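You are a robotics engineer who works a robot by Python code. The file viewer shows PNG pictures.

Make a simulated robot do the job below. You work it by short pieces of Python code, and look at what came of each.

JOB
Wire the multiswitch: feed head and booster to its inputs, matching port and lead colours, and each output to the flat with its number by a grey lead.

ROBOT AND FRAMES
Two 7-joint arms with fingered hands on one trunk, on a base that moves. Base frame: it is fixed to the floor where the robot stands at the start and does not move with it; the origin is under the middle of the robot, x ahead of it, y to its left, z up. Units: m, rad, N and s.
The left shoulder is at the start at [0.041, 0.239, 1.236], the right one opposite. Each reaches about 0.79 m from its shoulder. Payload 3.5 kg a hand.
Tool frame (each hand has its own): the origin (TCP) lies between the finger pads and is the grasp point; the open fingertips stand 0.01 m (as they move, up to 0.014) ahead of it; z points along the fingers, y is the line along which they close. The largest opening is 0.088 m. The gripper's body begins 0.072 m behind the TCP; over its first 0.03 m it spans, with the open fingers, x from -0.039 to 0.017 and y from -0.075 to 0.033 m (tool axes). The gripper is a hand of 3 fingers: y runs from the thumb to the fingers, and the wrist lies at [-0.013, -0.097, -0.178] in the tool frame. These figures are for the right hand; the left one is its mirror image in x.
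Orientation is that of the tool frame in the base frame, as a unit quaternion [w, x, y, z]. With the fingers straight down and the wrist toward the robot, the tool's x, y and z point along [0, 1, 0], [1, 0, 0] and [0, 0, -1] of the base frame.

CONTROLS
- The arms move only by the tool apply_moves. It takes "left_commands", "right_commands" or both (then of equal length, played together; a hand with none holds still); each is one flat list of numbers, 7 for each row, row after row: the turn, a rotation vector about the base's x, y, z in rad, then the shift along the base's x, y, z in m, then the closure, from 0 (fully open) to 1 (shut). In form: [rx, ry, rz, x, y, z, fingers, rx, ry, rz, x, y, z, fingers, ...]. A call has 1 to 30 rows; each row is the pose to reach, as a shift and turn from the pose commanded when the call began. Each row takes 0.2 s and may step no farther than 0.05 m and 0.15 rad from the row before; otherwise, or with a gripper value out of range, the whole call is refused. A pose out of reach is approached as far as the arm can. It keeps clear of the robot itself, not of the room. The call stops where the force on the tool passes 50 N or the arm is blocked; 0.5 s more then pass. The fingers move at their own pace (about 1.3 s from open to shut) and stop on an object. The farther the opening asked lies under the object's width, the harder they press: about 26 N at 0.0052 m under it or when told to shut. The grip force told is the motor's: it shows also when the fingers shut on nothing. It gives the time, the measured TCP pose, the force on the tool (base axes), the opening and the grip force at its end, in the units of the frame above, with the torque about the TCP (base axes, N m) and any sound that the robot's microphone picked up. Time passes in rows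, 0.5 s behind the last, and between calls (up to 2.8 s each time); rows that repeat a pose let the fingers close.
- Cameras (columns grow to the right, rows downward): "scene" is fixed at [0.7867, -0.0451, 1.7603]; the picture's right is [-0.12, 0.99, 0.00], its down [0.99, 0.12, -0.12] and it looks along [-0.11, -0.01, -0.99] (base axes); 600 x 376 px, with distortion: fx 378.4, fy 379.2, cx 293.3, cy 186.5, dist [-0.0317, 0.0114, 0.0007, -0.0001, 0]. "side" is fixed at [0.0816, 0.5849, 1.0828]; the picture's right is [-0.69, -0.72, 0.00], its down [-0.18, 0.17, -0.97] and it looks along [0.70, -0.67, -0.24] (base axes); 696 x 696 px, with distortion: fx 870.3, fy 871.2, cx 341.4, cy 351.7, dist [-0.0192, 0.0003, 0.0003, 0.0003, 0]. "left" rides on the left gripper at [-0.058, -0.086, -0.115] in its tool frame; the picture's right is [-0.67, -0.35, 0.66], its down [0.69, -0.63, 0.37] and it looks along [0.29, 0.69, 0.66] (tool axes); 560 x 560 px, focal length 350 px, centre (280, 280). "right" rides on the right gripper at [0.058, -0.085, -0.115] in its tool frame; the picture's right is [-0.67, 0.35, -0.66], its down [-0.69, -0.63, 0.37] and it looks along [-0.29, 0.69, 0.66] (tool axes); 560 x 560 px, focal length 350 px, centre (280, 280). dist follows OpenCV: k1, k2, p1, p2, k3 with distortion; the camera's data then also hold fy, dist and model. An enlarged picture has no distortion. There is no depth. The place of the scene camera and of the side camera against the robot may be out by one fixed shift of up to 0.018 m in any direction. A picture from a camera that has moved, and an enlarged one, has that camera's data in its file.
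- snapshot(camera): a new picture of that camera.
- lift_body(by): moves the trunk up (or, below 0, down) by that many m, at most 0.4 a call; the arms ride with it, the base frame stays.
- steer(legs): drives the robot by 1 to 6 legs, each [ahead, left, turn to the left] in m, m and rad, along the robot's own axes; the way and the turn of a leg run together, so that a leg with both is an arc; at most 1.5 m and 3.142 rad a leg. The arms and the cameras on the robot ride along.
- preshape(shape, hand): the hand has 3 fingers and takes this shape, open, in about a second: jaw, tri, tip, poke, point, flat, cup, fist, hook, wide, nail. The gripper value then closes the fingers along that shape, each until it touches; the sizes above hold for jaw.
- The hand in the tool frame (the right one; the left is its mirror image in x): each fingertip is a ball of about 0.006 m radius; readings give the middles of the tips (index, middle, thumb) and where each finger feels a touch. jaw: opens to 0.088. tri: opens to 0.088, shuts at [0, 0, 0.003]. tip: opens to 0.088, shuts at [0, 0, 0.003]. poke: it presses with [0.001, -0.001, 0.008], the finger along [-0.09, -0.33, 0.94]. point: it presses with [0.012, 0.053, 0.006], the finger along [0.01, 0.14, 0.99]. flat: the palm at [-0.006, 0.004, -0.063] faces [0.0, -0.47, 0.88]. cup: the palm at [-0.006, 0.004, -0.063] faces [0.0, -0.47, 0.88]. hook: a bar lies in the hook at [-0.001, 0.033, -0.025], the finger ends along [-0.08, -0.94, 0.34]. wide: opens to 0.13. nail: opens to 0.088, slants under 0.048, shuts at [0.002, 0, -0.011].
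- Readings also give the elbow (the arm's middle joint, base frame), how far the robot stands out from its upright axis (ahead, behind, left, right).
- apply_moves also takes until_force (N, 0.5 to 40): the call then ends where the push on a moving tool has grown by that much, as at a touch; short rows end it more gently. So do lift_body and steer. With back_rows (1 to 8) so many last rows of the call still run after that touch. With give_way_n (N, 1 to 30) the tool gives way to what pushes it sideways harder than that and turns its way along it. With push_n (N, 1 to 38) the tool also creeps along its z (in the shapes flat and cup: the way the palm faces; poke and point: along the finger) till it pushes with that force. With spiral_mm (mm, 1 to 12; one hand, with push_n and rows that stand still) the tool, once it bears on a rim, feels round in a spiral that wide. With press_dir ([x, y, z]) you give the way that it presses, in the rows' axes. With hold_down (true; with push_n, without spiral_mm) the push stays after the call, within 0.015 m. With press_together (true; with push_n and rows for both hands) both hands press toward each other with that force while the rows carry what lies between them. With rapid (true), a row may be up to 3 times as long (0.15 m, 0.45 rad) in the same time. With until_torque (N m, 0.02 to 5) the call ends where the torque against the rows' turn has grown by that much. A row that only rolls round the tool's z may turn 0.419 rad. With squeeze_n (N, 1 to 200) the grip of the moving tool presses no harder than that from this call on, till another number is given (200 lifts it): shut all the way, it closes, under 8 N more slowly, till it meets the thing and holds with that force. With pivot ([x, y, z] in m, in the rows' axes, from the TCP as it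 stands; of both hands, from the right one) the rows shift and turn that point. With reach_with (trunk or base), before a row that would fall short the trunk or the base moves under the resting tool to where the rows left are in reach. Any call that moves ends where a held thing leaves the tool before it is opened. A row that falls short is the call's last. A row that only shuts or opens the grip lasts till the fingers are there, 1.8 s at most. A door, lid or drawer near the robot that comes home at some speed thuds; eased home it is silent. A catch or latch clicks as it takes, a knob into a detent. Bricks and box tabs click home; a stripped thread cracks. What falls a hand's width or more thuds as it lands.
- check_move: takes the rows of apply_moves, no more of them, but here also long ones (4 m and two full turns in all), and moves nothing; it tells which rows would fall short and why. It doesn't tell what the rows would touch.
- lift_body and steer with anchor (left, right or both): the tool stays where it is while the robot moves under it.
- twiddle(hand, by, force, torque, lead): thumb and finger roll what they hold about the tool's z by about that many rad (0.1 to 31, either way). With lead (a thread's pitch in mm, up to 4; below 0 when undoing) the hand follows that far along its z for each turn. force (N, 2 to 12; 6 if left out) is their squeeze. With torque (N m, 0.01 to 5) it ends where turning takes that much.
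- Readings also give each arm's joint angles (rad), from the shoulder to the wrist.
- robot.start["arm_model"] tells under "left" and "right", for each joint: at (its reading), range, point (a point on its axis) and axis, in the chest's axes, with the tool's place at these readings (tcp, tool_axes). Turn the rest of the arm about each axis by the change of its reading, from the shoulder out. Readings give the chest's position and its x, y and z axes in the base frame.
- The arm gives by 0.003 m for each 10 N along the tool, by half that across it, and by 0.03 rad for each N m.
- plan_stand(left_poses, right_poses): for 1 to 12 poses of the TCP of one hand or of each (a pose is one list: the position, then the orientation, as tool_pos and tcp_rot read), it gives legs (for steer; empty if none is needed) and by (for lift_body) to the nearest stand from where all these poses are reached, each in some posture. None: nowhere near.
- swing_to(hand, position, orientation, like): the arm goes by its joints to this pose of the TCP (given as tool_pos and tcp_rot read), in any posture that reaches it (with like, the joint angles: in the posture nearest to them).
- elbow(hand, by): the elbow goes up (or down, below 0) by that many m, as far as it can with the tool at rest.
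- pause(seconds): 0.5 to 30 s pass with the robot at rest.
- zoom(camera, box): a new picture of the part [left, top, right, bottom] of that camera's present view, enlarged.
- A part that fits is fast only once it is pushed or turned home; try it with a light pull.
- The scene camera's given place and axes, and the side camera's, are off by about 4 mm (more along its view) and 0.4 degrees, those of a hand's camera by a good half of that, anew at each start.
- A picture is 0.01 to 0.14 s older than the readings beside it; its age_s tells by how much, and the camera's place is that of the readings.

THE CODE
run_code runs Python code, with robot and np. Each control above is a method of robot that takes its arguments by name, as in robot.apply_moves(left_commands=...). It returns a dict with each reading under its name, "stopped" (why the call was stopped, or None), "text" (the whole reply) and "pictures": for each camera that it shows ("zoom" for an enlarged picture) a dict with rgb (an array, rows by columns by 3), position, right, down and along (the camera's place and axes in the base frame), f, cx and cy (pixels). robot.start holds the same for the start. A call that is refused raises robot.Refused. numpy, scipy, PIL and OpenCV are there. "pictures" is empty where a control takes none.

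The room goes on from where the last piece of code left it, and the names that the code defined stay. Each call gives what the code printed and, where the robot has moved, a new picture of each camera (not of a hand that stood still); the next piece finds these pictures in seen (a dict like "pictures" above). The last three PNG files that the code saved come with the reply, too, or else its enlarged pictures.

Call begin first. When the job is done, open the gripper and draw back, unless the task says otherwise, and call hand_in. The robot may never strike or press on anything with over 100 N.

Request:
begin()

```text
The code runs in /workdir/runs/start0.
clock: 0.0
left_tool_pos: [0.5172, 0.1926, 1.0546]
left_tcp_rot: [0.0, 0.707, 0.707, 0.0]
left_wrist_force: [-0.5, -0.7, 0.5]
left_wrist_torque: [-0.02, 0.04, 0.01]
left_gripper_width: 0.0875
left_finger_force: 0.0
left_shape: jaw
left_fingertips: [[-0.0053, 0.0497, 0.0025], [0.009, 0.0503, 0.0037], [0.0002, -0.0502, 0.0008]]
left_joint angles: [0.721, -0.009, 0.15, 1.95, 0.901, -2.503, 1.002]
left_elbow: [0.2391, 0.2142, 1.0067]
right_tool_pos: [0.4183, -0.1945, 0.9778]
right_tcp_rot: [0.0, 0.708, 0.707, 0.0]
right_wrist_force: [-0.3, -0.5, -0.4]
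right_wrist_torque: [0.0, -0.02, 0.02]
right_gripper_width: 0.0874
right_finger_force: 0.1
right_shape: jaw
right_fingertips: [[0.0054, 0.0487, 0.0025], [-0.0095, 0.05, 0.0022], [0.0008, -0.0498, 0.0012]]
right_joint angles: [0.293, -0.129, 0.031, 2.281, 0.709, -2.337, 0.813]
right_elbow: [0.1217, -0.1987, 0.9463]
trunk travel left (down, up): [-0.309, 0.146]
robot x, y, heading: [0.0009, 0.0005, 0.002]
stands out: [0.58, 0.23, 0.305, 0.304]
chest position: [-0.0091, -0.0003, 1.2333]
chest axes: [[0.9982, 0.0, -0.0602], [0.0, 1.0, 0.0], [0.0602, 0.0, 0.9982]]
at 0 s; pictures: scene, right, left, side
```

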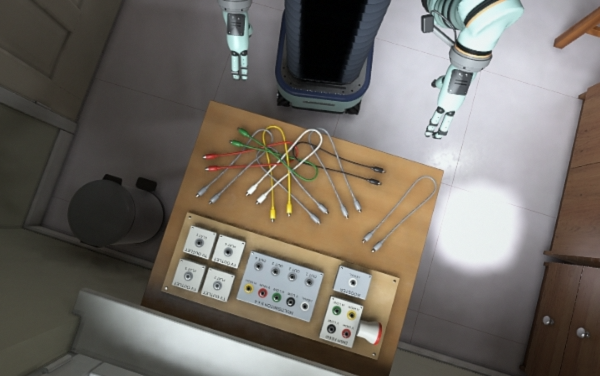

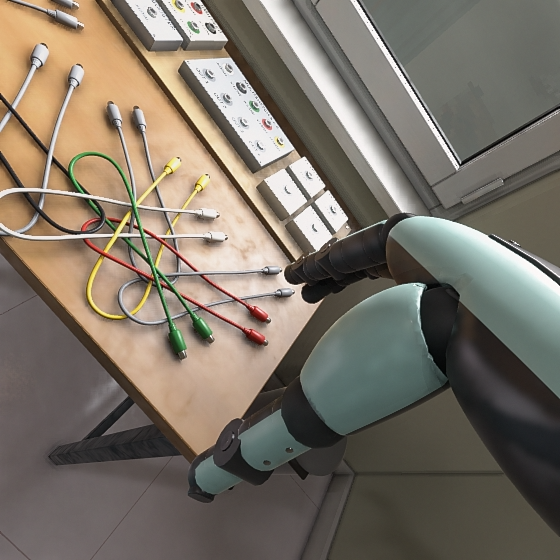

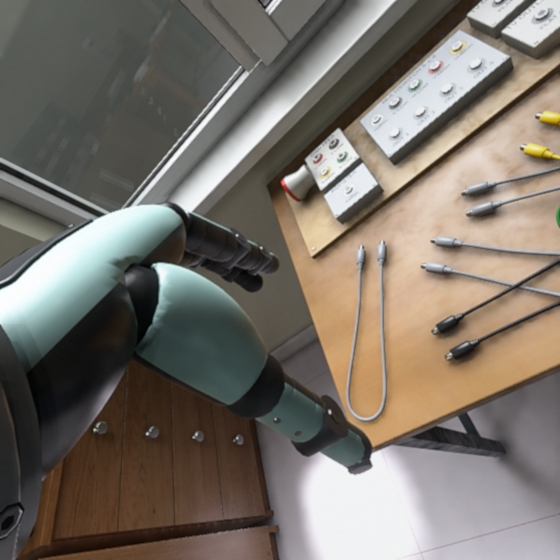

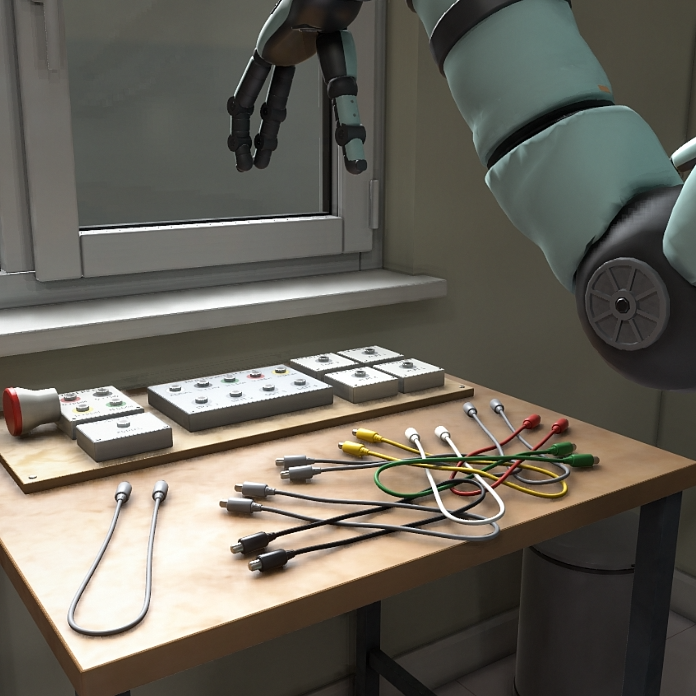

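```python
import numpy as np, cv2
from PIL import Image
def save(p,name):
    Image.fromarray(p['rgb']).save(name)
def z(cam,box,name):
    r=robot.zoom(camera=cam,box=box)
    p=r['pictures']['zoom']; save(p,name); return p
p1=z('scene',[150,200,270,320],'a.png')
p2=z('scene',[230,230,330,330],'b.png')
p3=z('scene',[300,250,410,360],'c.png')
print({k:v for k,v in p1.items() if k!='rgb'}, p1['rgb'].shape)
print(robot.start.keys())
print(robot.start['arm_model'])
print(robot.start['text'])
```

```text
{'position': array([ 0.7867, -0.0451,  1.7603]), 'right': array([-0.1161,  0.9932,  0.    ]), 'down': array([ 0.9866,  0.1153, -0.1152]), 'along': array([-0.1145, -0.0134, -0.9933]), 'f': 1181.0, 'cx': 561.4, 'cy': -42.1, 'age_s': 0.088} (377, 600, 3)
dict_keys(['stopped', 'text', 'clock', 'left_tool_pos', 'left_tcp_rot', 'left_wrist_force', 'left_wrist_torque', 'left_gripper_width', 'left_finger_force', 'left_shape', 'left_fingertips', 'left_joint angles', 'left_elbow', 'right_tool_pos', 'right_tcp_rot', 'right_wrist_force', 'right_wrist_torque', 'right_gripper_width', 'right_finger_force', 'right_shape', 'right_fingertips', 'right_joint angles', 'right_elbow', 'trunk travel left (down, up)', 'robot x, y, heading', 'stands out', 'chest position', 'chest axes', 'pictures', 'arm_model'])
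{'left': {'at': [0.721, -0.00942, 0.1494, 1.95006, 0.90042, -2.50263, 1.00199], 'range': [[-1.15192, 2.96706], [-0.40143, 2.56563], [-2.56563, 2.56563], [0.03491, 2.51327], [-2.86234, 2.86234], [-2.86234, 2.86234], [-3.00197, 3.00197]], 'point': [[0.0373, 0.1729, 0.0011], [0.0504, 0.2389, 0.0059], [0.1074, 0.2317, -0.0639], [0.2625, 0.2136, -0.2083], [0.3319, 0.2096, -0.1422], [0.4258, 0.2068, 0.028], [0.4616, 0.2068, -0.0138]], 'axis': [[0.0006, -0.9553, -0.2956], [0.7498, -0.1951, 0.6322], [-0.6304, 0.0795, 0.7722], [-0.087, -0.9957, 0.0314], [-0.4832, 0.0146, -0.8754], [-0.8796, -0.4664, -0.0936], [-0.6496, 0.0, 0.7603]], 'slides': [False, False, False, False, False, False, False], 'tcp': [0.5334, 0.1941, -0.1436], 'tool_axes': [[0.0, 1.0, 0.0], [0.9981, 0.0, 0.0612], [0.0612, 0.0, -0.9981]]}, 'right': {'at': [0.29287, -0.12933, 0.03159, 2.28062, 0.7093, -2.33717, 0.8135], 'range': [[-1.15192, 2.96706], [-0.40143, 2.56563], [-2.56563, 2.56563], [0.03491, 2.51327], [-2.86234, 2.86234], [-2.86234, 2.86234], [-3.00197, 3.00197]], 'point': [[0.0373, -0.1731, 0.0011], [0.043, -0.2402, 0.0019], [0.0669, -0.2275, -0.0843], [0.1504, -0.1963, -0.2775], [0.2251, -0.1969, -0.2173], [0.3332, -0.2067, -0.056], [0.3689, -0.2067, -0.0979]], 'axis': [[-0.0006, -0.9554, 0.2955], [-0.9568, -0.0853, -0.2779], [0.2646, 0.1405, -0.9541], [0.0901, -0.9886, -0.1206], [0.5559, -0.0505, 0.8297], [0.8033, -0.5949, 0.0284], [0.6495, 0.0, -0.7604]], 'slides': [False, False, False, False, False, False, False], 'tcp': [0.4408, -0.194, -0.2276], 'tool_axes': [[0.0, 1.0, 0.0], [0.9981, -0.0001, 0.0611], [0.0611, 0.0, -0.9981]]}}
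clock: 0.0
left_tool_pos: [0.5172, 0.1926, 1.0546]
left_tcp_rot: [0.0, 0.707, 0.707, 0.0]
left_wrist_force: [-0.5, -0.7, 0.5]
left_wrist_torque: [-0.02, 0.04, 0.01]
left_gripper_width: 0.0875
left_finger_force: 0.0
left_shape: jaw
left_fingertips: [[-0.0053, 0.0497, 0.0025], [0.009, 0.0503, 0.0037], [0.0002, -0.0502, 0.0008]]
left_joint angles: [0.721, -0.009, 0.15, 1.95, 0.901, -2.503, 1.002]
left_elbow: [0.2391, 0.2142, 1.0067]
right_tool_pos: [0.4183, -0.1945, 0.9778]
right_tcp_rot: [0.0, 0.708, 0.707, 0.0]
right_wrist_force: [-0.3, -0.5, -0.4]
right_wrist_torque: [0.0, -0.02, 0.02]
right_gripper_width: 0.0874
right_finger_force: 0.1
right_shape: jaw
right_fingertips: [[0.0054, 0.0487, 0.0025], [-0.0095, 0.05, 0.0022], [0.0008, -0.0498, 0.0012]]
right_joint angles: [0.293, -0.129, 0.031, 2.281, 0.709, -2.337, 0.813]
right_elbow: [0.1217, -0.1987, 0.9463]
trunk travel left (down, up): [-0.309, 0.146]
robot x, y, heading: [0.0009, 0.0005, 0.002]
stands out: [0.58, 0.23, 0.305, 0.304]
chest position: [-0.0091, -0.0003, 1.2333]
chest axes: [[0.9982, 0.0, -0.0602], [0.0, 1.0, 0.0], [0.0602, 0.0, 0.9982]]
at 0 s; pictures: a.png, b.png, c.png
```

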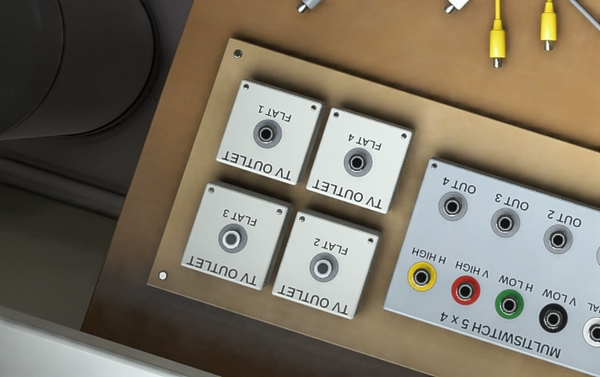

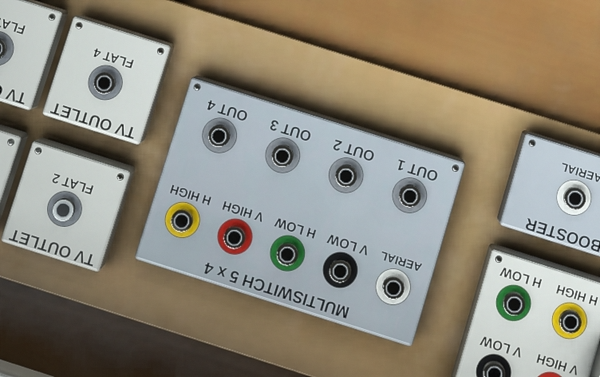

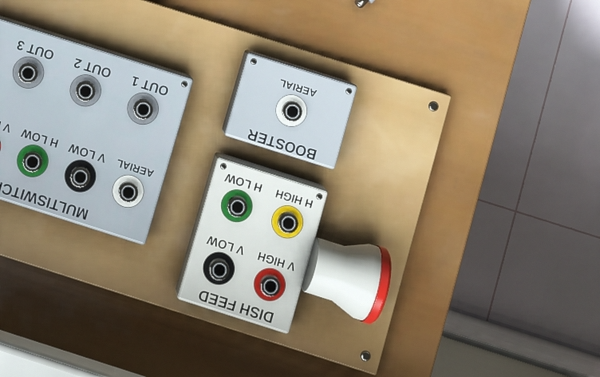

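```python
p1=z('scene',[190,110,390,236],'a.png')
p2=z('side',[200,370,620,600],'b.png')
p3=z('side',[0,330,480,500],'c.png')
print(p2['rgb'].shape)
```

```text
(696, 696, 3)
at 0 s; pictures: a.png, b.png, c.png
```

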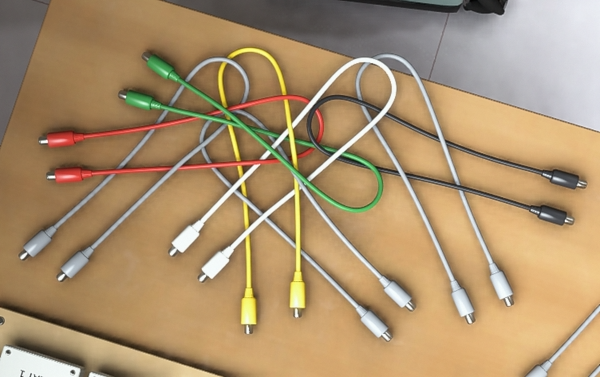

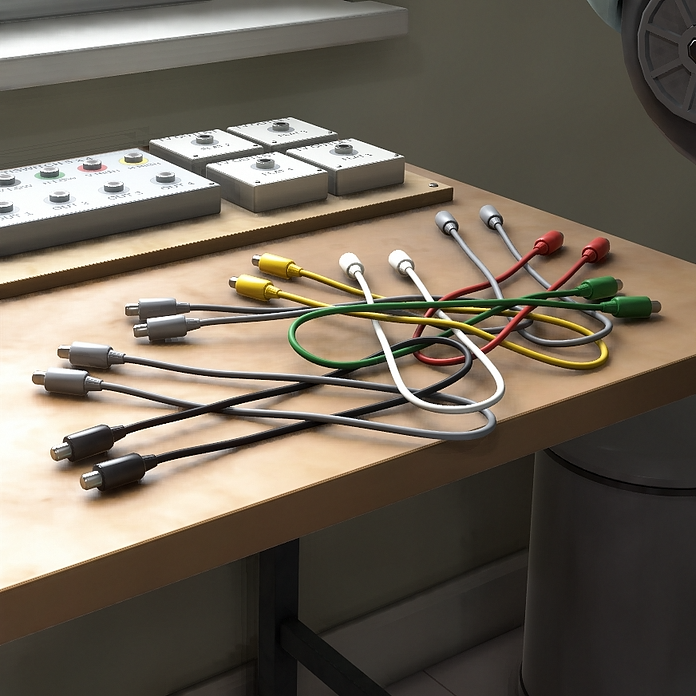

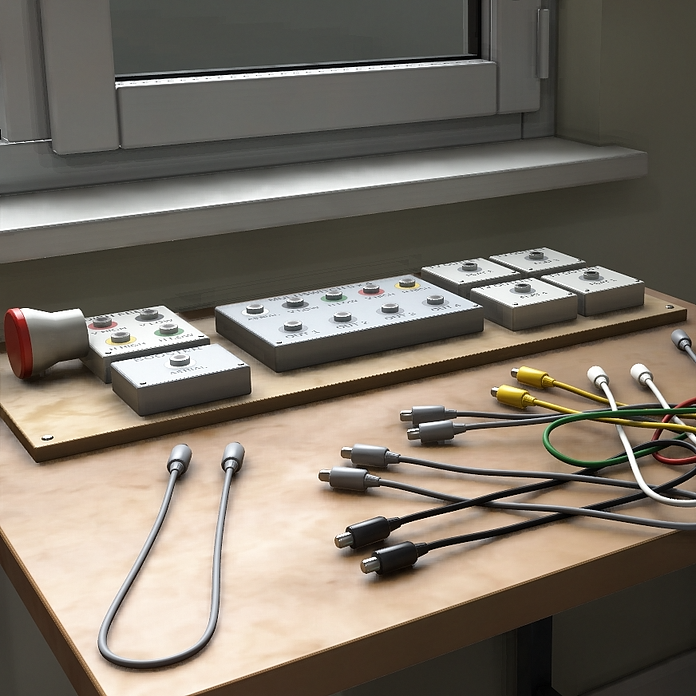

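```python
p1=z('side',[210,470,326,586],'a.png')
p2=z('side',[60,370,176,486],'b.png')
p3=z('right',[60,140,300,380],'c.png')
print(p2['rgb'].shape)
```

```text
(696, 696, 3)
at 0 s; pictures: a.png, b.png, c.png
```

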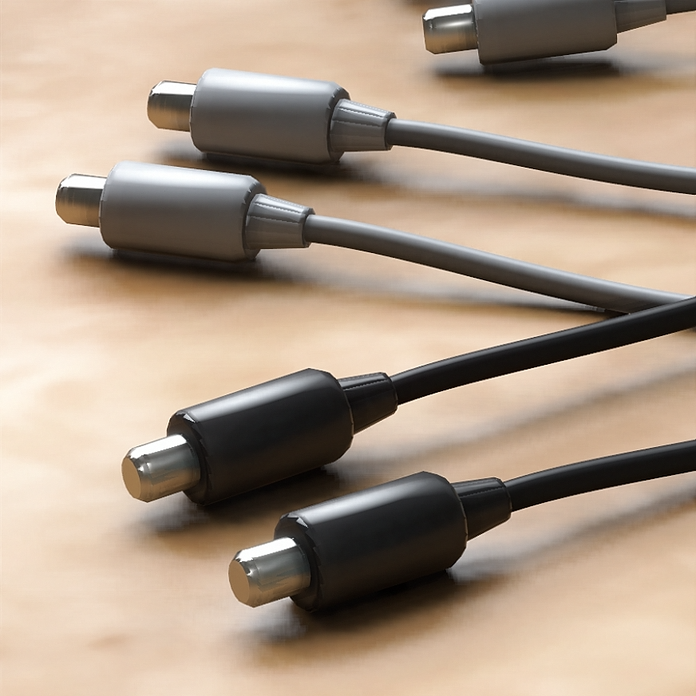

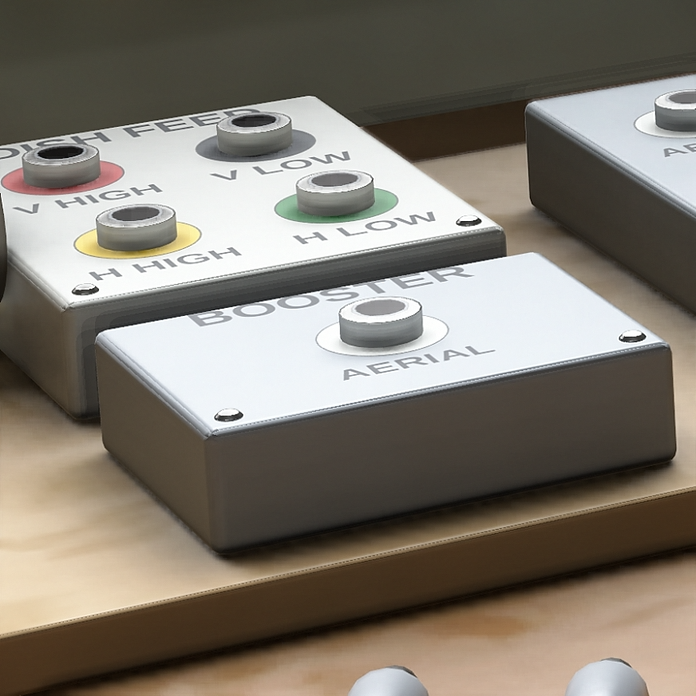

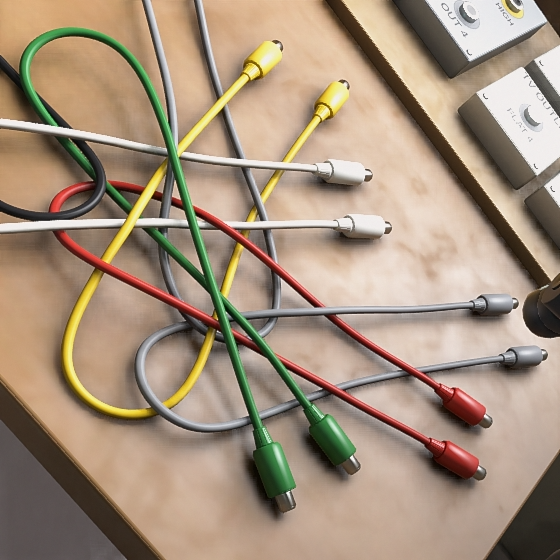

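```python
import time, os
from scipy.spatial.transform import Rotation as Rot
np.set_printoptions(precision=4,suppress=True,linewidth=150)
S=robot.start['pictures']
for k,p in S.items(): print(k,{a:b for a,b in p.items() if a!='rgb'})
def ray(p,u,v):
    f=p['f']; fy=p.get('fy',f)
    if p.get('dist') is not None:
        K=np.array([[f,0,p['cx']],[0,fy,p['cy']],[0,0,1.]])
        x,y=cv2.undistortPoints(np.array([[[u,v]]],float),K,np.array(p['dist'],float))[0,0]
    else:
        x=(u-p['cx'])/f; y=(v-p['cy'])/fy
    d=x*np.array(p['right'])+y*np.array(p['down'])+np.array(p['along'])
    return np.array(p['position']),d/np.linalg.norm(d)
def proj(p,X):
    X=np.atleast_2d(X)-np.array(p['position'])
    c=np.stack([X@p['right'],X@p['down'],X@p['along']],1)
    f=p['f']; fy=p.get('fy',f)
    if p.get('dist') is not None:
        K=np.array([[f,0,p['cx']],[0,fy,p['cy']],[0,0,1.]])
        return cv2.projectPoints(c,np.zeros(3),np.zeros(3),K,np.array(p['dist'],float))[0][:,0]
    return np.stack([c[:,0]/c[:,2]*f+p['cx'],c[:,1]/c[:,2]*fy+p['cy']],1)
def tri(obs):
    A=np.zeros((3,3));b=np.zeros(3);rs=[]
    for p,u,v in obs:
        o,d=ray(p,u,v);M=np.eye(3)-np.outer(d,d);A+=M;b+=M@o;rs.append((o,M))
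    X=np.linalg.solve(A,b)
    return X,[round(float(np.linalg.norm(M@(X-o))),4) for o,M in rs]
def onz(p,u,v,zz):
    o,d=ray(p,u,v);return o+d*(zz-o[2])/d[2]
print('booster',tri([(S['scene'],353,282),(S['side'],123.5,421),(S['left'],349,189)]))
print('out1',tri([(S['scene'],309.5,280.5),(S['side'],202,399),(S['left'],395,131)]))
print('out4',tri([(S['scene'],259,264.5),(S['side'],300,380),(S['left'],476,63),(S['right'],262,146)]))
print('table corner',tri([(S['scene'],444,171),(S['side'],82,671),(S['left'],373,447)]))
print('table corner2',tri([(S['scene'],210,101),(S['right'],197,455)]))
print(os.listdir('.'))
```

```text
scene {'position': array([ 0.7867, -0.0451,  1.7603]), 'right': array([-0.1161,  0.9932,  0.    ]), 'down': array([ 0.9866,  0.1153, -0.1152]), 'along': array([-0.1145, -0.0134, -0.9933]), 'f': 378.4, 'cx': 293.3, 'cy': 186.5, 'fy': 379.2, 'dist': array([-0.0317,  0.0114,  0.0007, -0.0001,  0.    ]), 'model': 'radial', 'age_s': 0.088}
right {'position': array([ 0.3331, -0.1345,  1.0914]), 'right': array([ 0.3487, -0.6698,  0.6555]), 'down': array([-0.63  , -0.6853, -0.3653]), 'along': array([ 0.6939, -0.2855, -0.661 ]), 'f': 350.4, 'cx': 280.0, 'cy': 280.0, 'age_s': 0.032}
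left {'position': array([0.4304, 0.1374, 1.1704]), 'right': array([-0.3476, -0.6701, -0.6559]), 'down': array([-0.6306,  0.6847, -0.3654]), 'along': array([ 0.694 ,  0.2866, -0.6605]), 'f': 350.4, 'cx': 280.0, 'cy': 280.0, 'age_s': 0.022}
side {'position': array([0.0816, 0.5849, 1.0828]), 'right': array([-0.6936, -0.7204,  0.    ]), 'down': array([-0.1753,  0.1687, -0.97  ]), 'along': array([ 0.6987, -0.6727, -0.2433]), 'f': 870.3, 'cx': 341.4, 'cy': 351.7, 'fy': 871.2, 'dist': array([-0.0192,  0.0003,  0.0003,  0.0003,  0.    ]), 'model': 'radial', 'age_s': 0.051}
booster (array([0.8978, 0.1246, 0.7701]), [0.0027, 0.0083, 0.0084])
out1 (array([0.9082, 0.013 , 0.7716]), [0.0022, 0.0065, 0.0055])
out4 (array([ 0.884 , -0.1234,  0.767 ]), [0.0005, 0.012, 0.0037, 0.009])
table corner (array([0.574 , 0.3458, 0.7222]), [0.0072, 0.0096, 0.0159])
table corner2 (array([ 0.4475, -0.3228,  0.7026]), [0.0054, 0.0054])
['now.json', '.link', '.new', 'a.png', '.mark', 'c.png', '.shown', 'printed.txt', 'pics', 'b.png']
at 0 s; pictures: none, as the robot has not moved
```

```python
def hold(hand,g,n=1,**kw):
    return robot.apply_moves(**{hand+'_commands':[0,0,0,0,0,0,g]*n},**kw)
ims=[]
for sh in ['jaw','tip','tri','nail']:
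    r=robot.preshape(shape=sh,hand='left')
    for g in [0,0.5,0.7,0.84,1.0]:
        r=hold('left',g,2)
        print(sh,g,r['left_gripper_width'],r['left_finger_force'],r['left_fingertips'])
        if g==0.84:
            ims.append(robot.zoom(camera='side',box=[210,10,390,190])['pictures']['zoom']['rgb'])
            ims.append(robot.zoom(camera='left',box=[130,180,430,480])['pictures']['zoom']['rgb'])
    hold('left',0,2)
ims=[cv2.resize(i,(400,400),interpolation=cv2.INTER_AREA) for i in ims]
Image.fromarray(np.vstack([np.hstack(ims[0::2]),np.hstack(ims[1::2])])).save('a.png')
print(r['text'])
```

```text
jaw 0 0.0875 0.2 [[-0.0053, 0.0497, 0.0025], [0.009, 0.0503, 0.0037], [0.0002, -0.0502, 0.0008]]
jaw 0.5 0.0429 0.0 [[-0.005, 0.0276, 0.0025], [0.0093, 0.0283, 0.0031], [0.0002, -0.0283, 0.002]]
jaw 0.7 0.0259 0.0 [[-0.0044, 0.018, 0.0028], [0.0095, 0.0192, 0.0036], [0.0, -0.017, 0.0014]]
jaw 0.84 0.0122 0.1 [[-0.0057, 0.0119, 0.0038], [0.0087, 0.0121, 0.0038], [0.0006, -0.0118, 0.0027]]
jaw 1.0 0.0 25.7 [[-0.0043, -0.0022, 0.0019], [0.0094, 0.0006, 0.0022], [0.0018, 0.0021, 0.0]]
tip 0 0.0777 0.0 [[0.0, 0.0492, 0.0016], [0.0091, -0.0027, -0.0392], [-0.0013, -0.0502, 0.0008]]
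tip 0.5 0.042 0.1 [[-0.0003, 0.0279, 0.0023], [0.0087, -0.0029, -0.0396], [0.0003, -0.0283, 0.0013]]
tip 0.7 0.0259 0.1 [[-0.0001, 0.0178, 0.0022], [0.007, -0.0028, -0.0408], [-0.0003, -0.019, 0.0024]]
tip 0.84 0.015 0.1 [[-0.0008, 0.0122, 0.0028], [0.0068, -0.0023, -0.0398], [0.0005, -0.0125, 0.0022]]
tip 1.0 0.0001 25.8 [[-0.0051, -0.014, -0.0049], [0.0069, -0.0022, -0.0442], [0.0049, 0.0085, -0.0023]]
tri 0 0.0814 0.2 [[-0.0065, 0.0496, 0.0015], [0.0072, 0.0497, 0.0033], [0.0002, -0.0503, 0.0011]]
tri 0.5 0.0395 0.0 [[-0.0073, 0.0262, 0.0033], [0.0068, 0.026, 0.0021], [0.0004, -0.024, 0.0023]]
tri 0.7 0.0215 0.1 [[-0.0076, 0.0172, 0.004], [0.0067, 0.0172, 0.0026], [-0.0003, -0.0132, 0.0023]]
tri 0.84 0.0137 0.1 [[-0.0073, 0.0116, 0.0032], [0.0071, 0.0125, 0.0026], [0.0005, -0.0123, 0.0021]]
tri 1.0 0.0001 26.2 [[-0.0089, -0.001, 0.0034], [0.0084, 0.0022, 0.0018], [0.0003, 0.0024, -0.0005]]
nail 0 0.0853 0.0 [[0.0, 0.047, 0.0023], [0.0069, -0.0028, -0.0395], [-0.0002, -0.0496, 0.0005]]
nail 0.5 0.043 0.2 [[-0.0006, 0.0272, -0.0109], [0.0069, -0.0028, -0.0395], [-0.0002, -0.0279, -0.0111]]
nail 0.7 0.0261 0.1 [[-0.0012, 0.0185, -0.0114], [0.0072, -0.0029, -0.0398], [-0.0019, -0.0205, -0.012]]
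nail 0.84 0.0131 0.0 [[-0.0026, 0.0134, -0.0093], [0.0073, -0.0029, -0.0391], [-0.0017, -0.0134, -0.0106]]
nail 1.0 0.0 26.3 [[-0.0031, 0.0018, -0.0108], [0.0074, -0.0029, -0.0434], [-0.0023, -0.0048, -0.0118]]
clock: 41.0
left_tool_pos: [0.515, 0.1939, 1.0576]
left_tcp_rot: [0.0, 0.707, 0.707, 0.0]
left_wrist_force: [0.7, -0.2, -0.2]
left_mean force: [-0.07, 0.04, -0.1]
left_wrist_torque: [0.01, -0.02, -0.01]
left_gripper_width: 0.0
left_finger_force: 26.3
left_shape: nail
left_fingertips: [[-0.0031, 0.0018, -0.0108], [0.0074, -0.0029, -0.0434], [-0.0023, -0.0048, -0.0118]]
left_joint angles: [0.724, -0.017, 0.155, 1.955, 0.904, -2.519, 1.005]
left_elbow: [0.2409, 0.2097, 1.0095]
right_tool_pos: [0.4184, -0.1947, 0.978]
right_tcp_rot: [0.0, 0.708, 0.707, 0.0]
right_wrist_force: [0.0, -0.8, 1.0]
right_mean force: [0.13, 0.05, -0.07]
right_wrist_torque: [-0.02, -0.02, 0.0]
right_gripper_width: 0.0874
right_finger_force: 0.1
right_shape: jaw
right_fingertips: [[0.0054, 0.0487, 0.0025], [-0.0095, 0.05, 0.0022], [0.0008, -0.0498, 0.0012]]
right_joint angles: [0.295, -0.131, 0.033, 2.279, 0.71, -2.339, 0.813]
right_elbow: [0.1217, -0.1987, 0.9463]
left joints allow a turn about the tool's z of: [2.269, -0.873]
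trunk travel left (down, up): [-0.309, 0.146]
robot x, y, heading: [0.0009, 0.0005, 0.002]
stands out: [0.555, 0.23, 0.306, 0.304]
chest position: [-0.0091, -0.0003, 1.2333]
chest axes: [[0.9982, 0.0, -0.0602], [0.0, 1.0, 0.0], [0.0602, 0.0, 0.9982]]
at 46 s; pictures: scene, left, side, a.png
```

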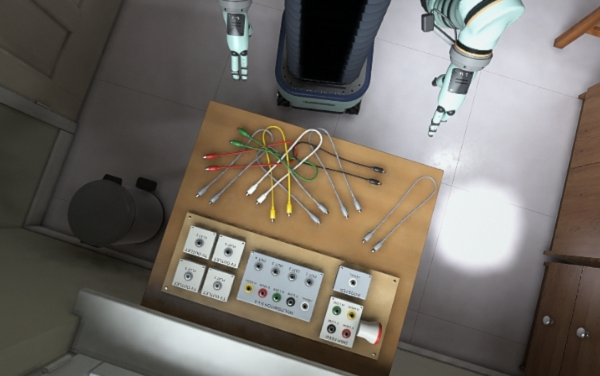

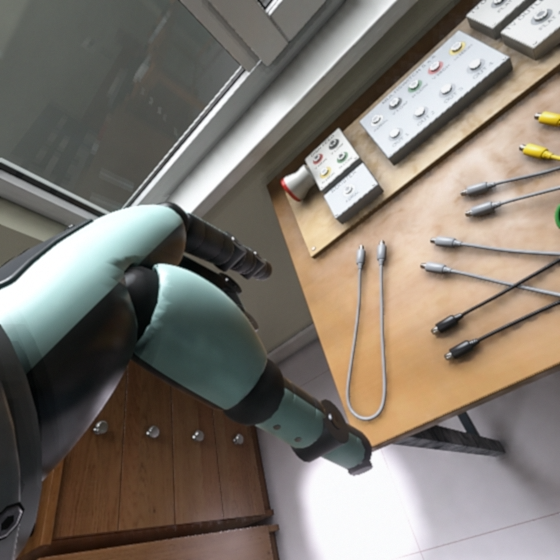

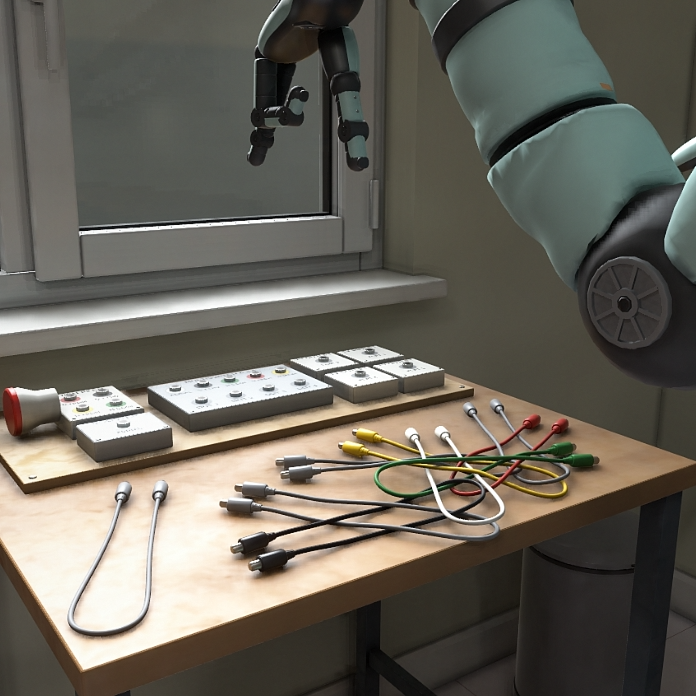

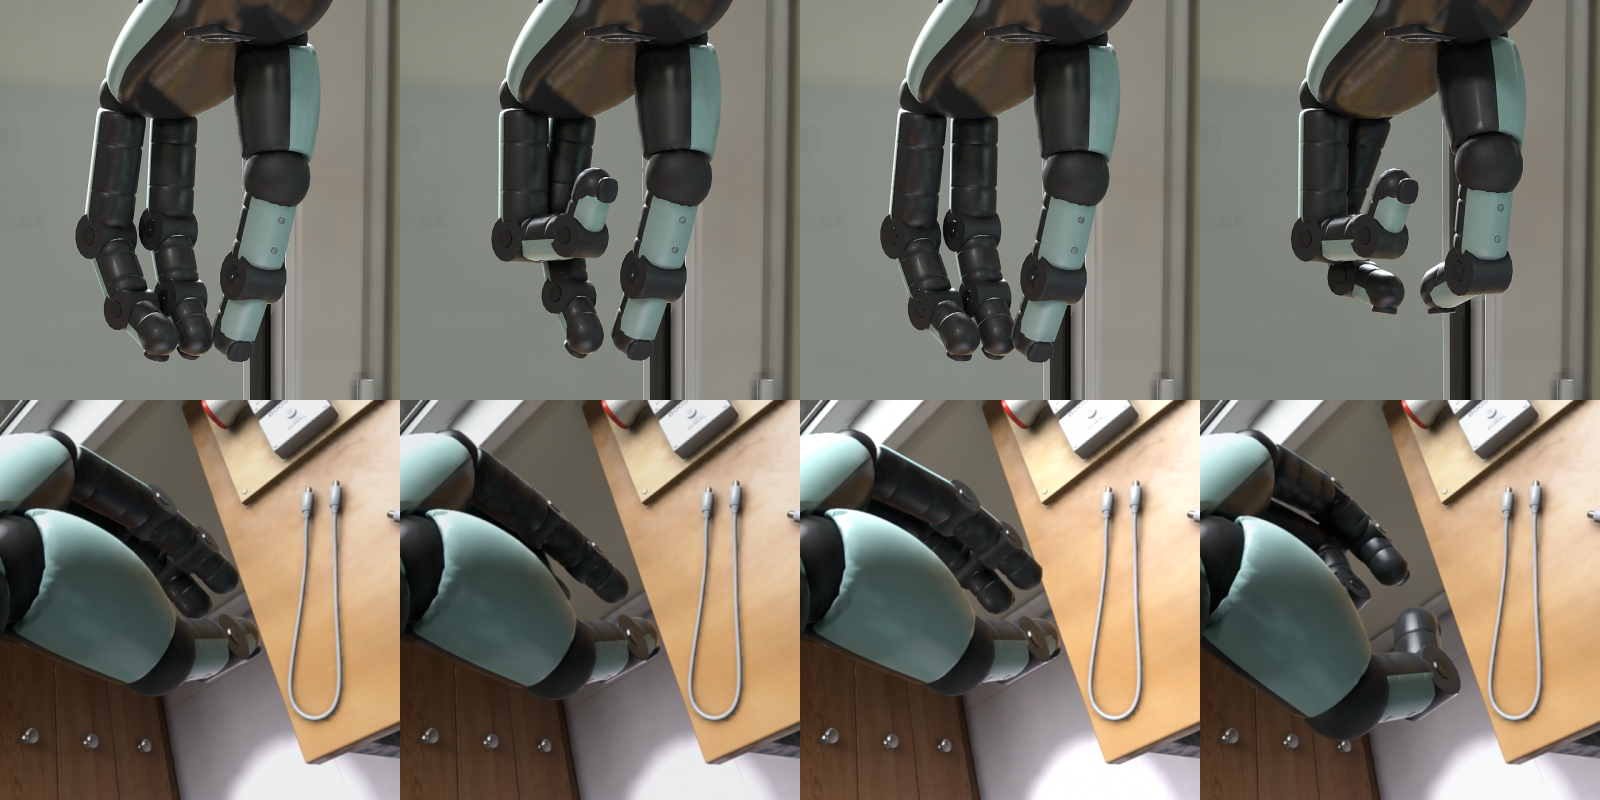

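```python
r=robot.preshape(shape='jaw',hand='left')
LAST=r
AM=robot.start['arm_model']
def q2R(q): return Rot.from_quat([q[1],q[2],q[3],q[0]]).as_matrix()
def R2q(R):
    q=Rot.from_matrix(R).as_quat(); return [float(q[3]),float(q[0]),float(q[1]),float(q[2])]
def rv(v): return Rot.from_rotvec(np.array(v,float)).as_matrix()
def unit(v): v=np.array(v,float); return v/np.linalg.norm(v)
def rodr(a,t):
    K=np.array([[0,-a[2],a[1]],[a[2],0,-a[0]],[-a[1],a[0],0]])
    return np.eye(3)+np.sin(t)*K+(1-np.cos(t))*K@K
AMn={h:dict(at=np.array(m['at']),rng=np.array(m['range']),pt=np.array(m['point']),ax=np.array([unit(a) for a in m['axis']]),tcp=np.array(m['tcp']),R=Rot.from_matrix(np.array(m['tool_axes']).T).as_matrix()) for h,m in AM.items()}
def chest(r): return np.array(r['chest position']),Rot.from_matrix(np.array(r['chest axes']).T).as_matrix()
def fk(h,q,ch):
    m=AMn[h];R=ch[1].copy();t=ch[0].copy();P=[];A=[]
    for i in range(7):
        P.append(R@m['pt'][i]+t);A.append(R@m['ax'][i])
        Ri=rodr(m['ax'][i],q[i]-m['at'][i])
        t=t+R@(m['pt'][i]-Ri@m['pt'][i]);R=R@Ri
    return R@m['tcp']+t,R@m['R'],np.array(P),np.array(A)
def ik(h,p,R,ch,q0,it=60,mar=0.03):
    m=AMn[h];q=np.array(q0,float);lo=m['rng'][:,0]+mar;hi=m['rng'][:,1]-mar
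    for k in range(it):
        pp,RR,P,A=fk(h,q,ch)
        e=np.r_[p-pp,0.25*Rot.from_matrix(R@RR.T).as_rotvec()]
        if np.linalg.norm(e)<2e-4: break
        J=np.vstack([np.cross(A,pp-P).T,0.25*A.T])
        for _ in range(2):
            dq=J.T@np.linalg.solve(J@J.T+1e-4*np.eye(6),e)
            bad=((q<=lo+1e-6)&(dq<0))|((q>=hi-1e-6)&(dq>0))
            if not bad.any(): break
            J[:,bad]=0
        n=np.abs(dq).max()
        if n>0.4: dq*=0.4/n
        q=np.clip(q+dq,lo,hi)
    return q,np.linalg.norm(e)
for h in ['left','right']:
    p,R,P,A=fk(h,r[h+'_joint angles'],chest(r));print(p,r[h+'_tool_pos'],R2q(R));print(P);print((P-p)@R, A@R)
sc=S['scene']
for zz in [0.05,0.15,0.25,0.35]:
    print(zz,onz(sc,278,105,zz),onz(sc,361,113,zz),onz(sc,318,87,zz))
print('sill corner',tri([(sc,79,291),(S['side'],447,279)]))
for px in [(210,101),(444,171),(142,305),(390,376),(187,212),(400,278),(378,359),(161,290)]:
    print(px,onz(sc,*px,0.72))
```

```text
[0.5133 0.1938 1.0592] [0.515, 0.1939, 1.0576] [-0.0006633045199311105, 0.7073091606504424, 0.7069040268748877, 8.986183018282892e-05]
[[0.0282 0.1726 1.2322]
 [0.0416 0.2386 1.2362]
 [0.0944 0.2307 1.1632]
 [0.2406 0.211  1.01  ]
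 [0.3135 0.2076 1.0723]
 [0.4165 0.2063 1.2372]
 [0.4497 0.2063 1.1932]]
[[-0.0212 -0.4852 -0.1726]
 [ 0.0448 -0.4718 -0.1766]
 [ 0.0368 -0.419  -0.1036]
 [ 0.0171 -0.2726  0.0494]
 [ 0.0137 -0.1998 -0.0129]
 [ 0.0127 -0.0969 -0.1779]
 [ 0.0127 -0.0637 -0.134 ]] [[-0.9556 -0.0164  0.2941]
 [-0.1947  0.7843 -0.589 ]
 [ 0.088  -0.5841 -0.8069]
 [-0.9953 -0.0853 -0.0467]
 [ 0.0055 -0.5294  0.8484]
 [-0.4642 -0.8848  0.0404]
 [ 0.     -0.6018 -0.7986]]
[ 0.4174 -0.1942  0.9797] [0.4184, -0.1947, 0.978] [-0.0001123524311767972, 0.7068232761953592, 0.7073900778793772, -0.00034831479886465126]
[[ 0.0282 -0.1734  1.2322]
 [ 0.034  -0.2405  1.2326]
 [ 0.0528 -0.2276  1.1452]
 [ 0.1249 -0.1961  0.9475]
 [ 0.203  -0.1968  1.0031]
 [ 0.3206 -0.2069  1.1576]
 [ 0.3537 -0.2069  1.1136]]
[[ 0.021  -0.3894 -0.2522]
 [-0.0461 -0.3837 -0.2527]
 [-0.0332 -0.3648 -0.1653]
 [-0.0017 -0.2925  0.0324]
 [-0.0025 -0.2144 -0.0233]
 [-0.0127 -0.0969 -0.1779]
 [-0.0127 -0.0638 -0.1339]] [[-0.9555  0.0162 -0.2947]
 [-0.0851 -0.9712  0.2224]
 [ 0.1425  0.2091  0.9675]
 [-0.9884  0.0818  0.1279]
 [-0.0528  0.6042 -0.7951]
 [-0.5952  0.8033  0.0209]
 [ 0.      0.6018  0.7986]]
0.05 [ 0.2176 -0.1836  0.05  ] [0.2105 0.2056 0.05  ] [ 0.1088 -0.0073  0.05  ]
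0.15 [ 0.2509 -0.1755  0.15  ] [0.2442 0.191  0.15  ] [ 0.1484 -0.0095  0.15  ]
0.25 [ 0.2842 -0.1674  0.25  ] [0.2779 0.1763 0.25  ] [ 0.188  -0.0117  0.25  ]
0.35 [ 0.3174 -0.1593  0.35  ] [0.3116 0.1616 0.35  ] [ 0.2277 -0.0139  0.35  ]
sill corner (array([ 0.9887, -0.533 ,  0.8488]), [0.001, 0.001])
(210, 101) [ 0.451  -0.3235  0.72  ]
(444, 171) [0.5745 0.3541 0.72  ]
(142, 305) [ 1.0318 -0.4261  0.72  ]
(390, 376) [1.1355 0.2524 0.72  ]
(187, 212) [ 0.7707 -0.3416  0.72  ]
(400, 278) [0.8799 0.2561 0.72  ]
(378, 359) [1.0961 0.2167 0.72  ]
(161, 290) [ 0.9866 -0.381   0.72  ]
at 47 s; pictures: scene, left, side
```

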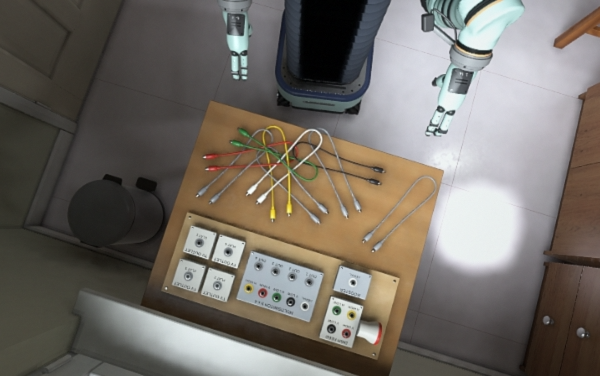

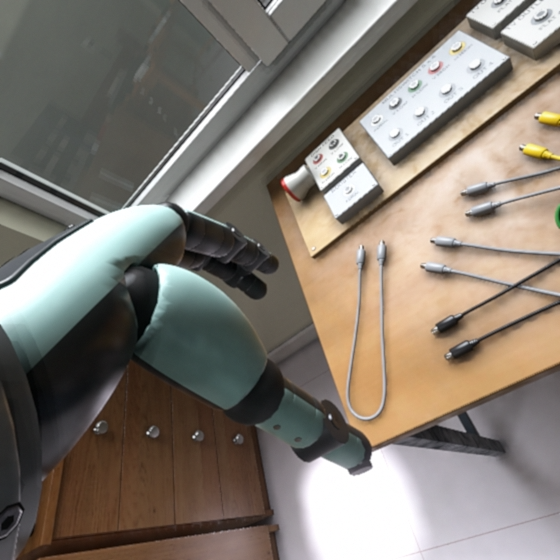

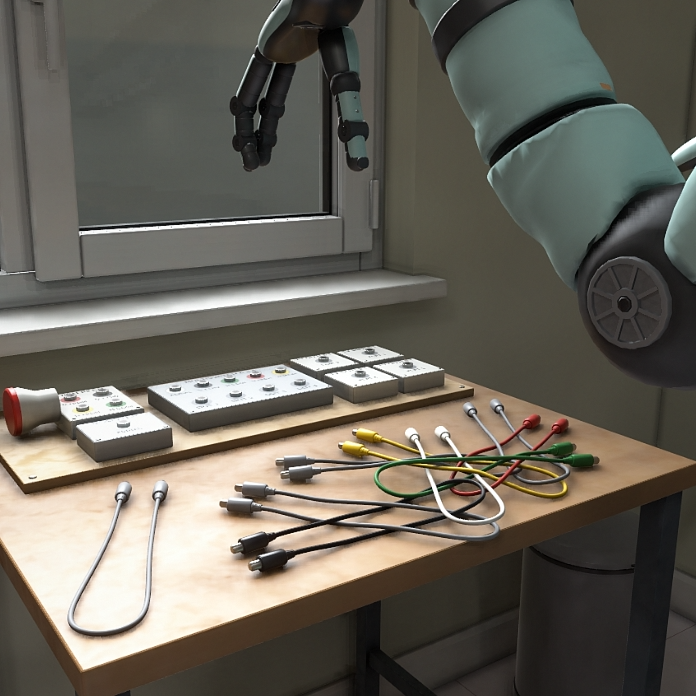

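```python
def brief(r,hs=('left','right')):
    print('stopped:',r['stopped'],'| base',r['robot x, y, heading'],'chest',r['chest position'],'out',r['stands out'])
    for h in hs:
        print(' ',h,r[h+'_tool_pos'],r[h+'_tcp_rot'],'F',r.get(h+'_mean force',r[h+'_wrist_force']),'w',r[h+'_gripper_width'],r[h+'_finger_force'],'elbow',r[h+'_elbow'],'q',r[h+'_joint angles'])
r=robot.steer(legs=[[0,0,-0.182],[0.20,0.107,0]])
brief(r);print(r['text'])
```

```text
stopped: None | base [0.2182, 0.0638, -0.185] chest [0.2125, 0.0714, 1.233] out [0.581, 0.261, 0.307, 0.303]
  left [0.7642, 0.1677, 1.0562] [-0.002, 0.768, 0.64, -0.002] F [0.6, 0.0, -0.3] w 0.0799 0.0 elbow [0.4948, 0.2377, 1.012] q [0.726, -0.016, 0.155, 1.953, 0.904, -2.517, 1.005]
  right [0.5994, -0.1973, 0.9768] [-0.001, 0.768, 0.64, -0.002] F [0.7, 0.7, 0.2] w 0.0875 0.0 elbow [0.306, -0.1455, 0.9489] q [0.295, -0.131, 0.033, 2.278, 0.71, -2.339, 0.813]
clock: 52.2
left_tool_pos: [0.7642, 0.1677, 1.0562]
left_tcp_rot: [-0.002, 0.768, 0.64, -0.002]
left_wrist_force: [0.6, 0.0, -0.3]
left_wrist_torque: [0.01, 0.04, -0.02]
left_gripper_width: 0.0799
left_finger_force: 0.0
left_shape: jaw
left_fingertips: [[-0.005, 0.0481, 0.0023], [0.0095, 0.0494, 0.003], [-0.0003, -0.0511, 0.0008]]
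left_joint angles: [0.726, -0.016, 0.155, 1.953, 0.904, -2.517, 1.005]
left_elbow: [0.4948, 0.2377, 1.012]
right_tool_pos: [0.5994, -0.1973, 0.9768]
right_tcp_rot: [-0.001, 0.768, 0.64, -0.002]
right_wrist_force: [0.7, 0.7, 0.2]
right_wrist_torque: [-0.02, -0.02, 0.01]
right_gripper_width: 0.0875
right_finger_force: 0.0
right_shape: jaw
right_fingertips: [[0.0054, 0.0487, 0.0025], [-0.0095, 0.05, 0.0022], [0.0008, -0.0498, 0.0012]]
right_joint angles: [0.295, -0.131, 0.033, 2.278, 0.71, -2.339, 0.813]
right_elbow: [0.306, -0.1455, 0.9489]
trunk travel left (down, up): [-0.309, 0.146]
robot x, y, heading: [0.2182, 0.0638, -0.185]
stands out: [0.581, 0.261, 0.307, 0.303]
chest position: [0.2125, 0.0714, 1.233]
chest axes: [[0.9818, -0.1793, -0.062], [0.1796, 0.9837, -0.001], [0.0611, -0.0101, 0.9981]]
at 52 s; pictures: scene, right, left, side
```

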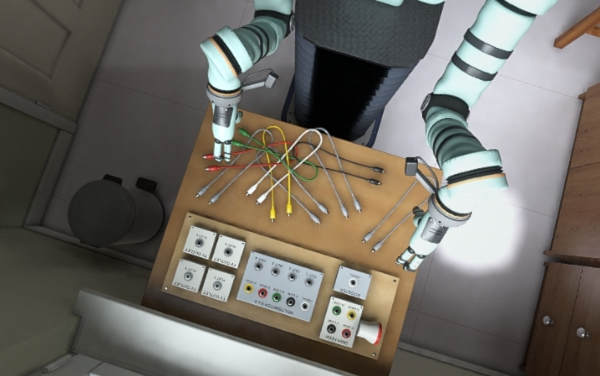

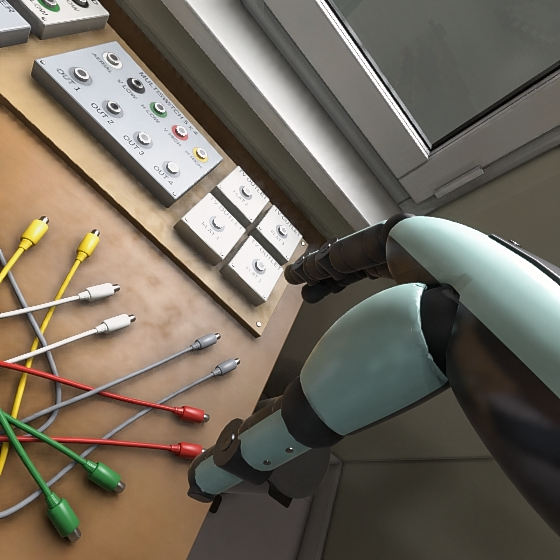

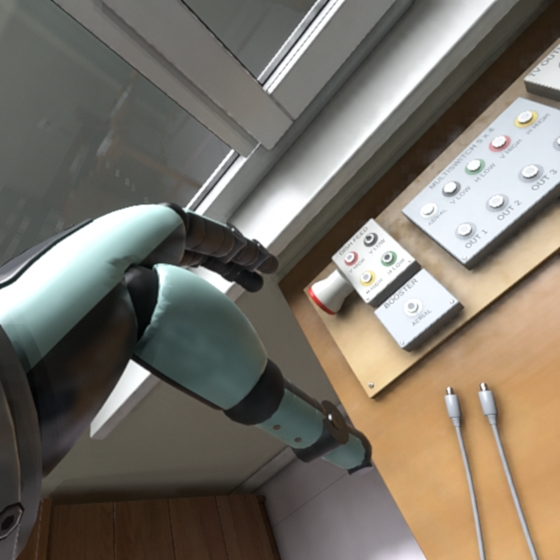

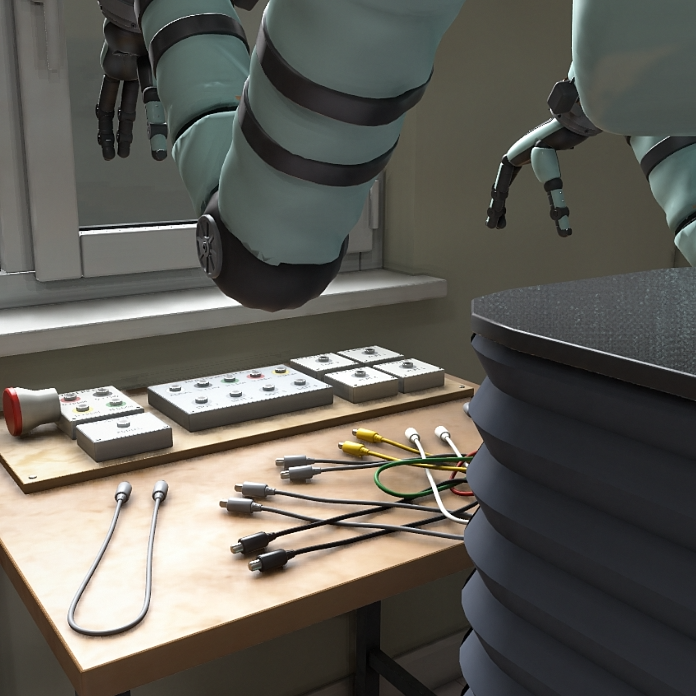

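```python
ST={'r':r,'g':{'left':0.0,'right':0.0}}
def upd(r):
    ST['r']=r; return r
def pose(h):
    r=ST['r']; return np.array(r[h+'_tool_pos']),q2R(r[h+'_tcp_rot'])
def qnow(h): return np.array(ST['r'][h+'_joint angles'])
def mkrows(p0,R0,way,g,ds=0.03,dr=0.12):
    rows=[];pa,Ra=p0,R0
    for p,R in way:
        w=Rot.from_matrix(R@Ra.T).as_rotvec()
        n=int(max(1,np.ceil(np.linalg.norm(p-pa)/ds),np.ceil(np.linalg.norm(w)/dr)))
        for i in range(1,n+1):
            rows.append((pa+(p-pa)*i/n, rv(w*i/n)@Ra))
        pa,Ra=p,R
    return rows
def flat(rows,p0,R0,g):
    out=[]
    for p,R in rows:
        out+=[float(x) for x in Rot.from_matrix(R@R0.T).as_rotvec()]+[float(x) for x in p-p0]+[float(g)]
    return out
def path(h,way,g=None,ds=0.03,dr=0.12,check=True,**kw):
    if g is None: g=ST['g'][h]
    ST['g'][h]=g
    p0,R0=pose(h)
    rows=mkrows(p0,R0,[(np.array(p,float),R) for p,R in way],g,ds,dr)
    while rows:
        ch,rows=rows[:28],rows[28:]
        cmd=flat(ch,p0,R0,g)
        r=upd(robot.apply_moves(**{h+'_commands':cmd},**kw))
        p0,R0=ch[-1]
        if r['stopped']: print('STOPPED',r['stopped']); break
    p,R=pose(h)
    e=np.linalg.norm(p-way[-1][0]);ea=np.linalg.norm(Rot.from_matrix(R@way[-1][1].T).as_rotvec())
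    if e>0.004 or ea>0.03: print('off by',round(e,4),round(ea,3))
    return r
def move(h,p,R=None,**kw):
    if R is None: R=pose(h)[1]
    return path(h,[(np.array(p,float),R)],**kw)
def chk(h,way,ds=0.05,dr=0.15):
    p0,R0=pose(h)
    return robot.check_move(**{h+'_commands':flat([(np.array(p,float),R) for p,R in way],p0,R0,ST['g'][h])})
HD=-0.181
U=np.array([np.cos(HD),np.sin(HD),0]);V=np.array([-np.sin(HD),np.cos(HD),0]);Z=np.array([0,0,1.])
def W(u,v,z): return u*U+v*V+z*Z
def T(p): p=np.array(p); return np.stack([p@U,p@V,p@Z],-1)
R_down=np.array([V,U,-Z]).T
# first guesses of sockets from the scene zooms
sock_px={'F1':(200,242),'F4':(228.5,251.5),'F3':(189,276),'F2':(218,285),'O4':(259,264.5),'O3':(276,270),'O2':(293,275.5),'O1':(309.5,280.5),
'Myel':(249,287),'Mred':(263,291.5),'Mgrn':(277,296),'Mblk':(291,300.5),'Mwht':(305.5,304.5),'Bwht':(353,282),'Dgrn':(337,310),'Dyel':(352,314.5),'Dblk':(331.5,328),'Dred':(346.5,333)}
SK={k:onz(sc,*v,0.765) for k,v in sock_px.items()}
for k,v in SK.items(): print(k,T(v))
print(T(tri([(seen['scene'],405,68),(seen['scene'],405,68.01)])[0]) if 0 else '')
print('plate',T(onz(seen['scene'],350,62,0.96)),T(onz(seen['side'],473,300,0.96)))
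Rt=rv(V*0.45)@R_down
c=chk('right',[(W(0.74,0.02,0.93),Rt)]);print(c['text'])
```

```text
F1 [ 0.8819 -0.1268  0.765 ]
F4 [ 0.8832 -0.048   0.765 ]
F3 [ 0.9728 -0.1264  0.765 ]
F2 [ 0.9722 -0.0475  0.765 ]
O4 [0.8915 0.0379 0.765 ]
O3 [0.8919 0.0842 0.765 ]
O2 [0.8924 0.1303 0.765 ]
O1 [0.892  0.1746 0.765 ]
Myel [0.9534 0.0305 0.765 ]
Mred [0.9536 0.0684 0.765 ]
Mgrn [0.9538 0.1061 0.765 ]
Mblk [0.954  0.1438 0.765 ]
Mwht [0.9527 0.1822 0.765 ]
Bwht [0.8629 0.2831 0.765 ]
Dgrn [0.9423 0.2634 0.765 ]
Dyel [0.9419 0.3033 0.765 ]
Dblk [0.9892 0.2625 0.765 ]
Dred [0.9899 0.3026 0.765 ]

plate [0.3902 0.1091 0.96  ] [0.4622 0.147  0.96  ]
every row is in reach
right fingertips at the last pose, as now bent (base frame): [[0.772, -0.116, 0.909], [0.77, -0.129, 0.908], [0.684, -0.105, 0.953]]
at 54 s; pictures: scene, side
```

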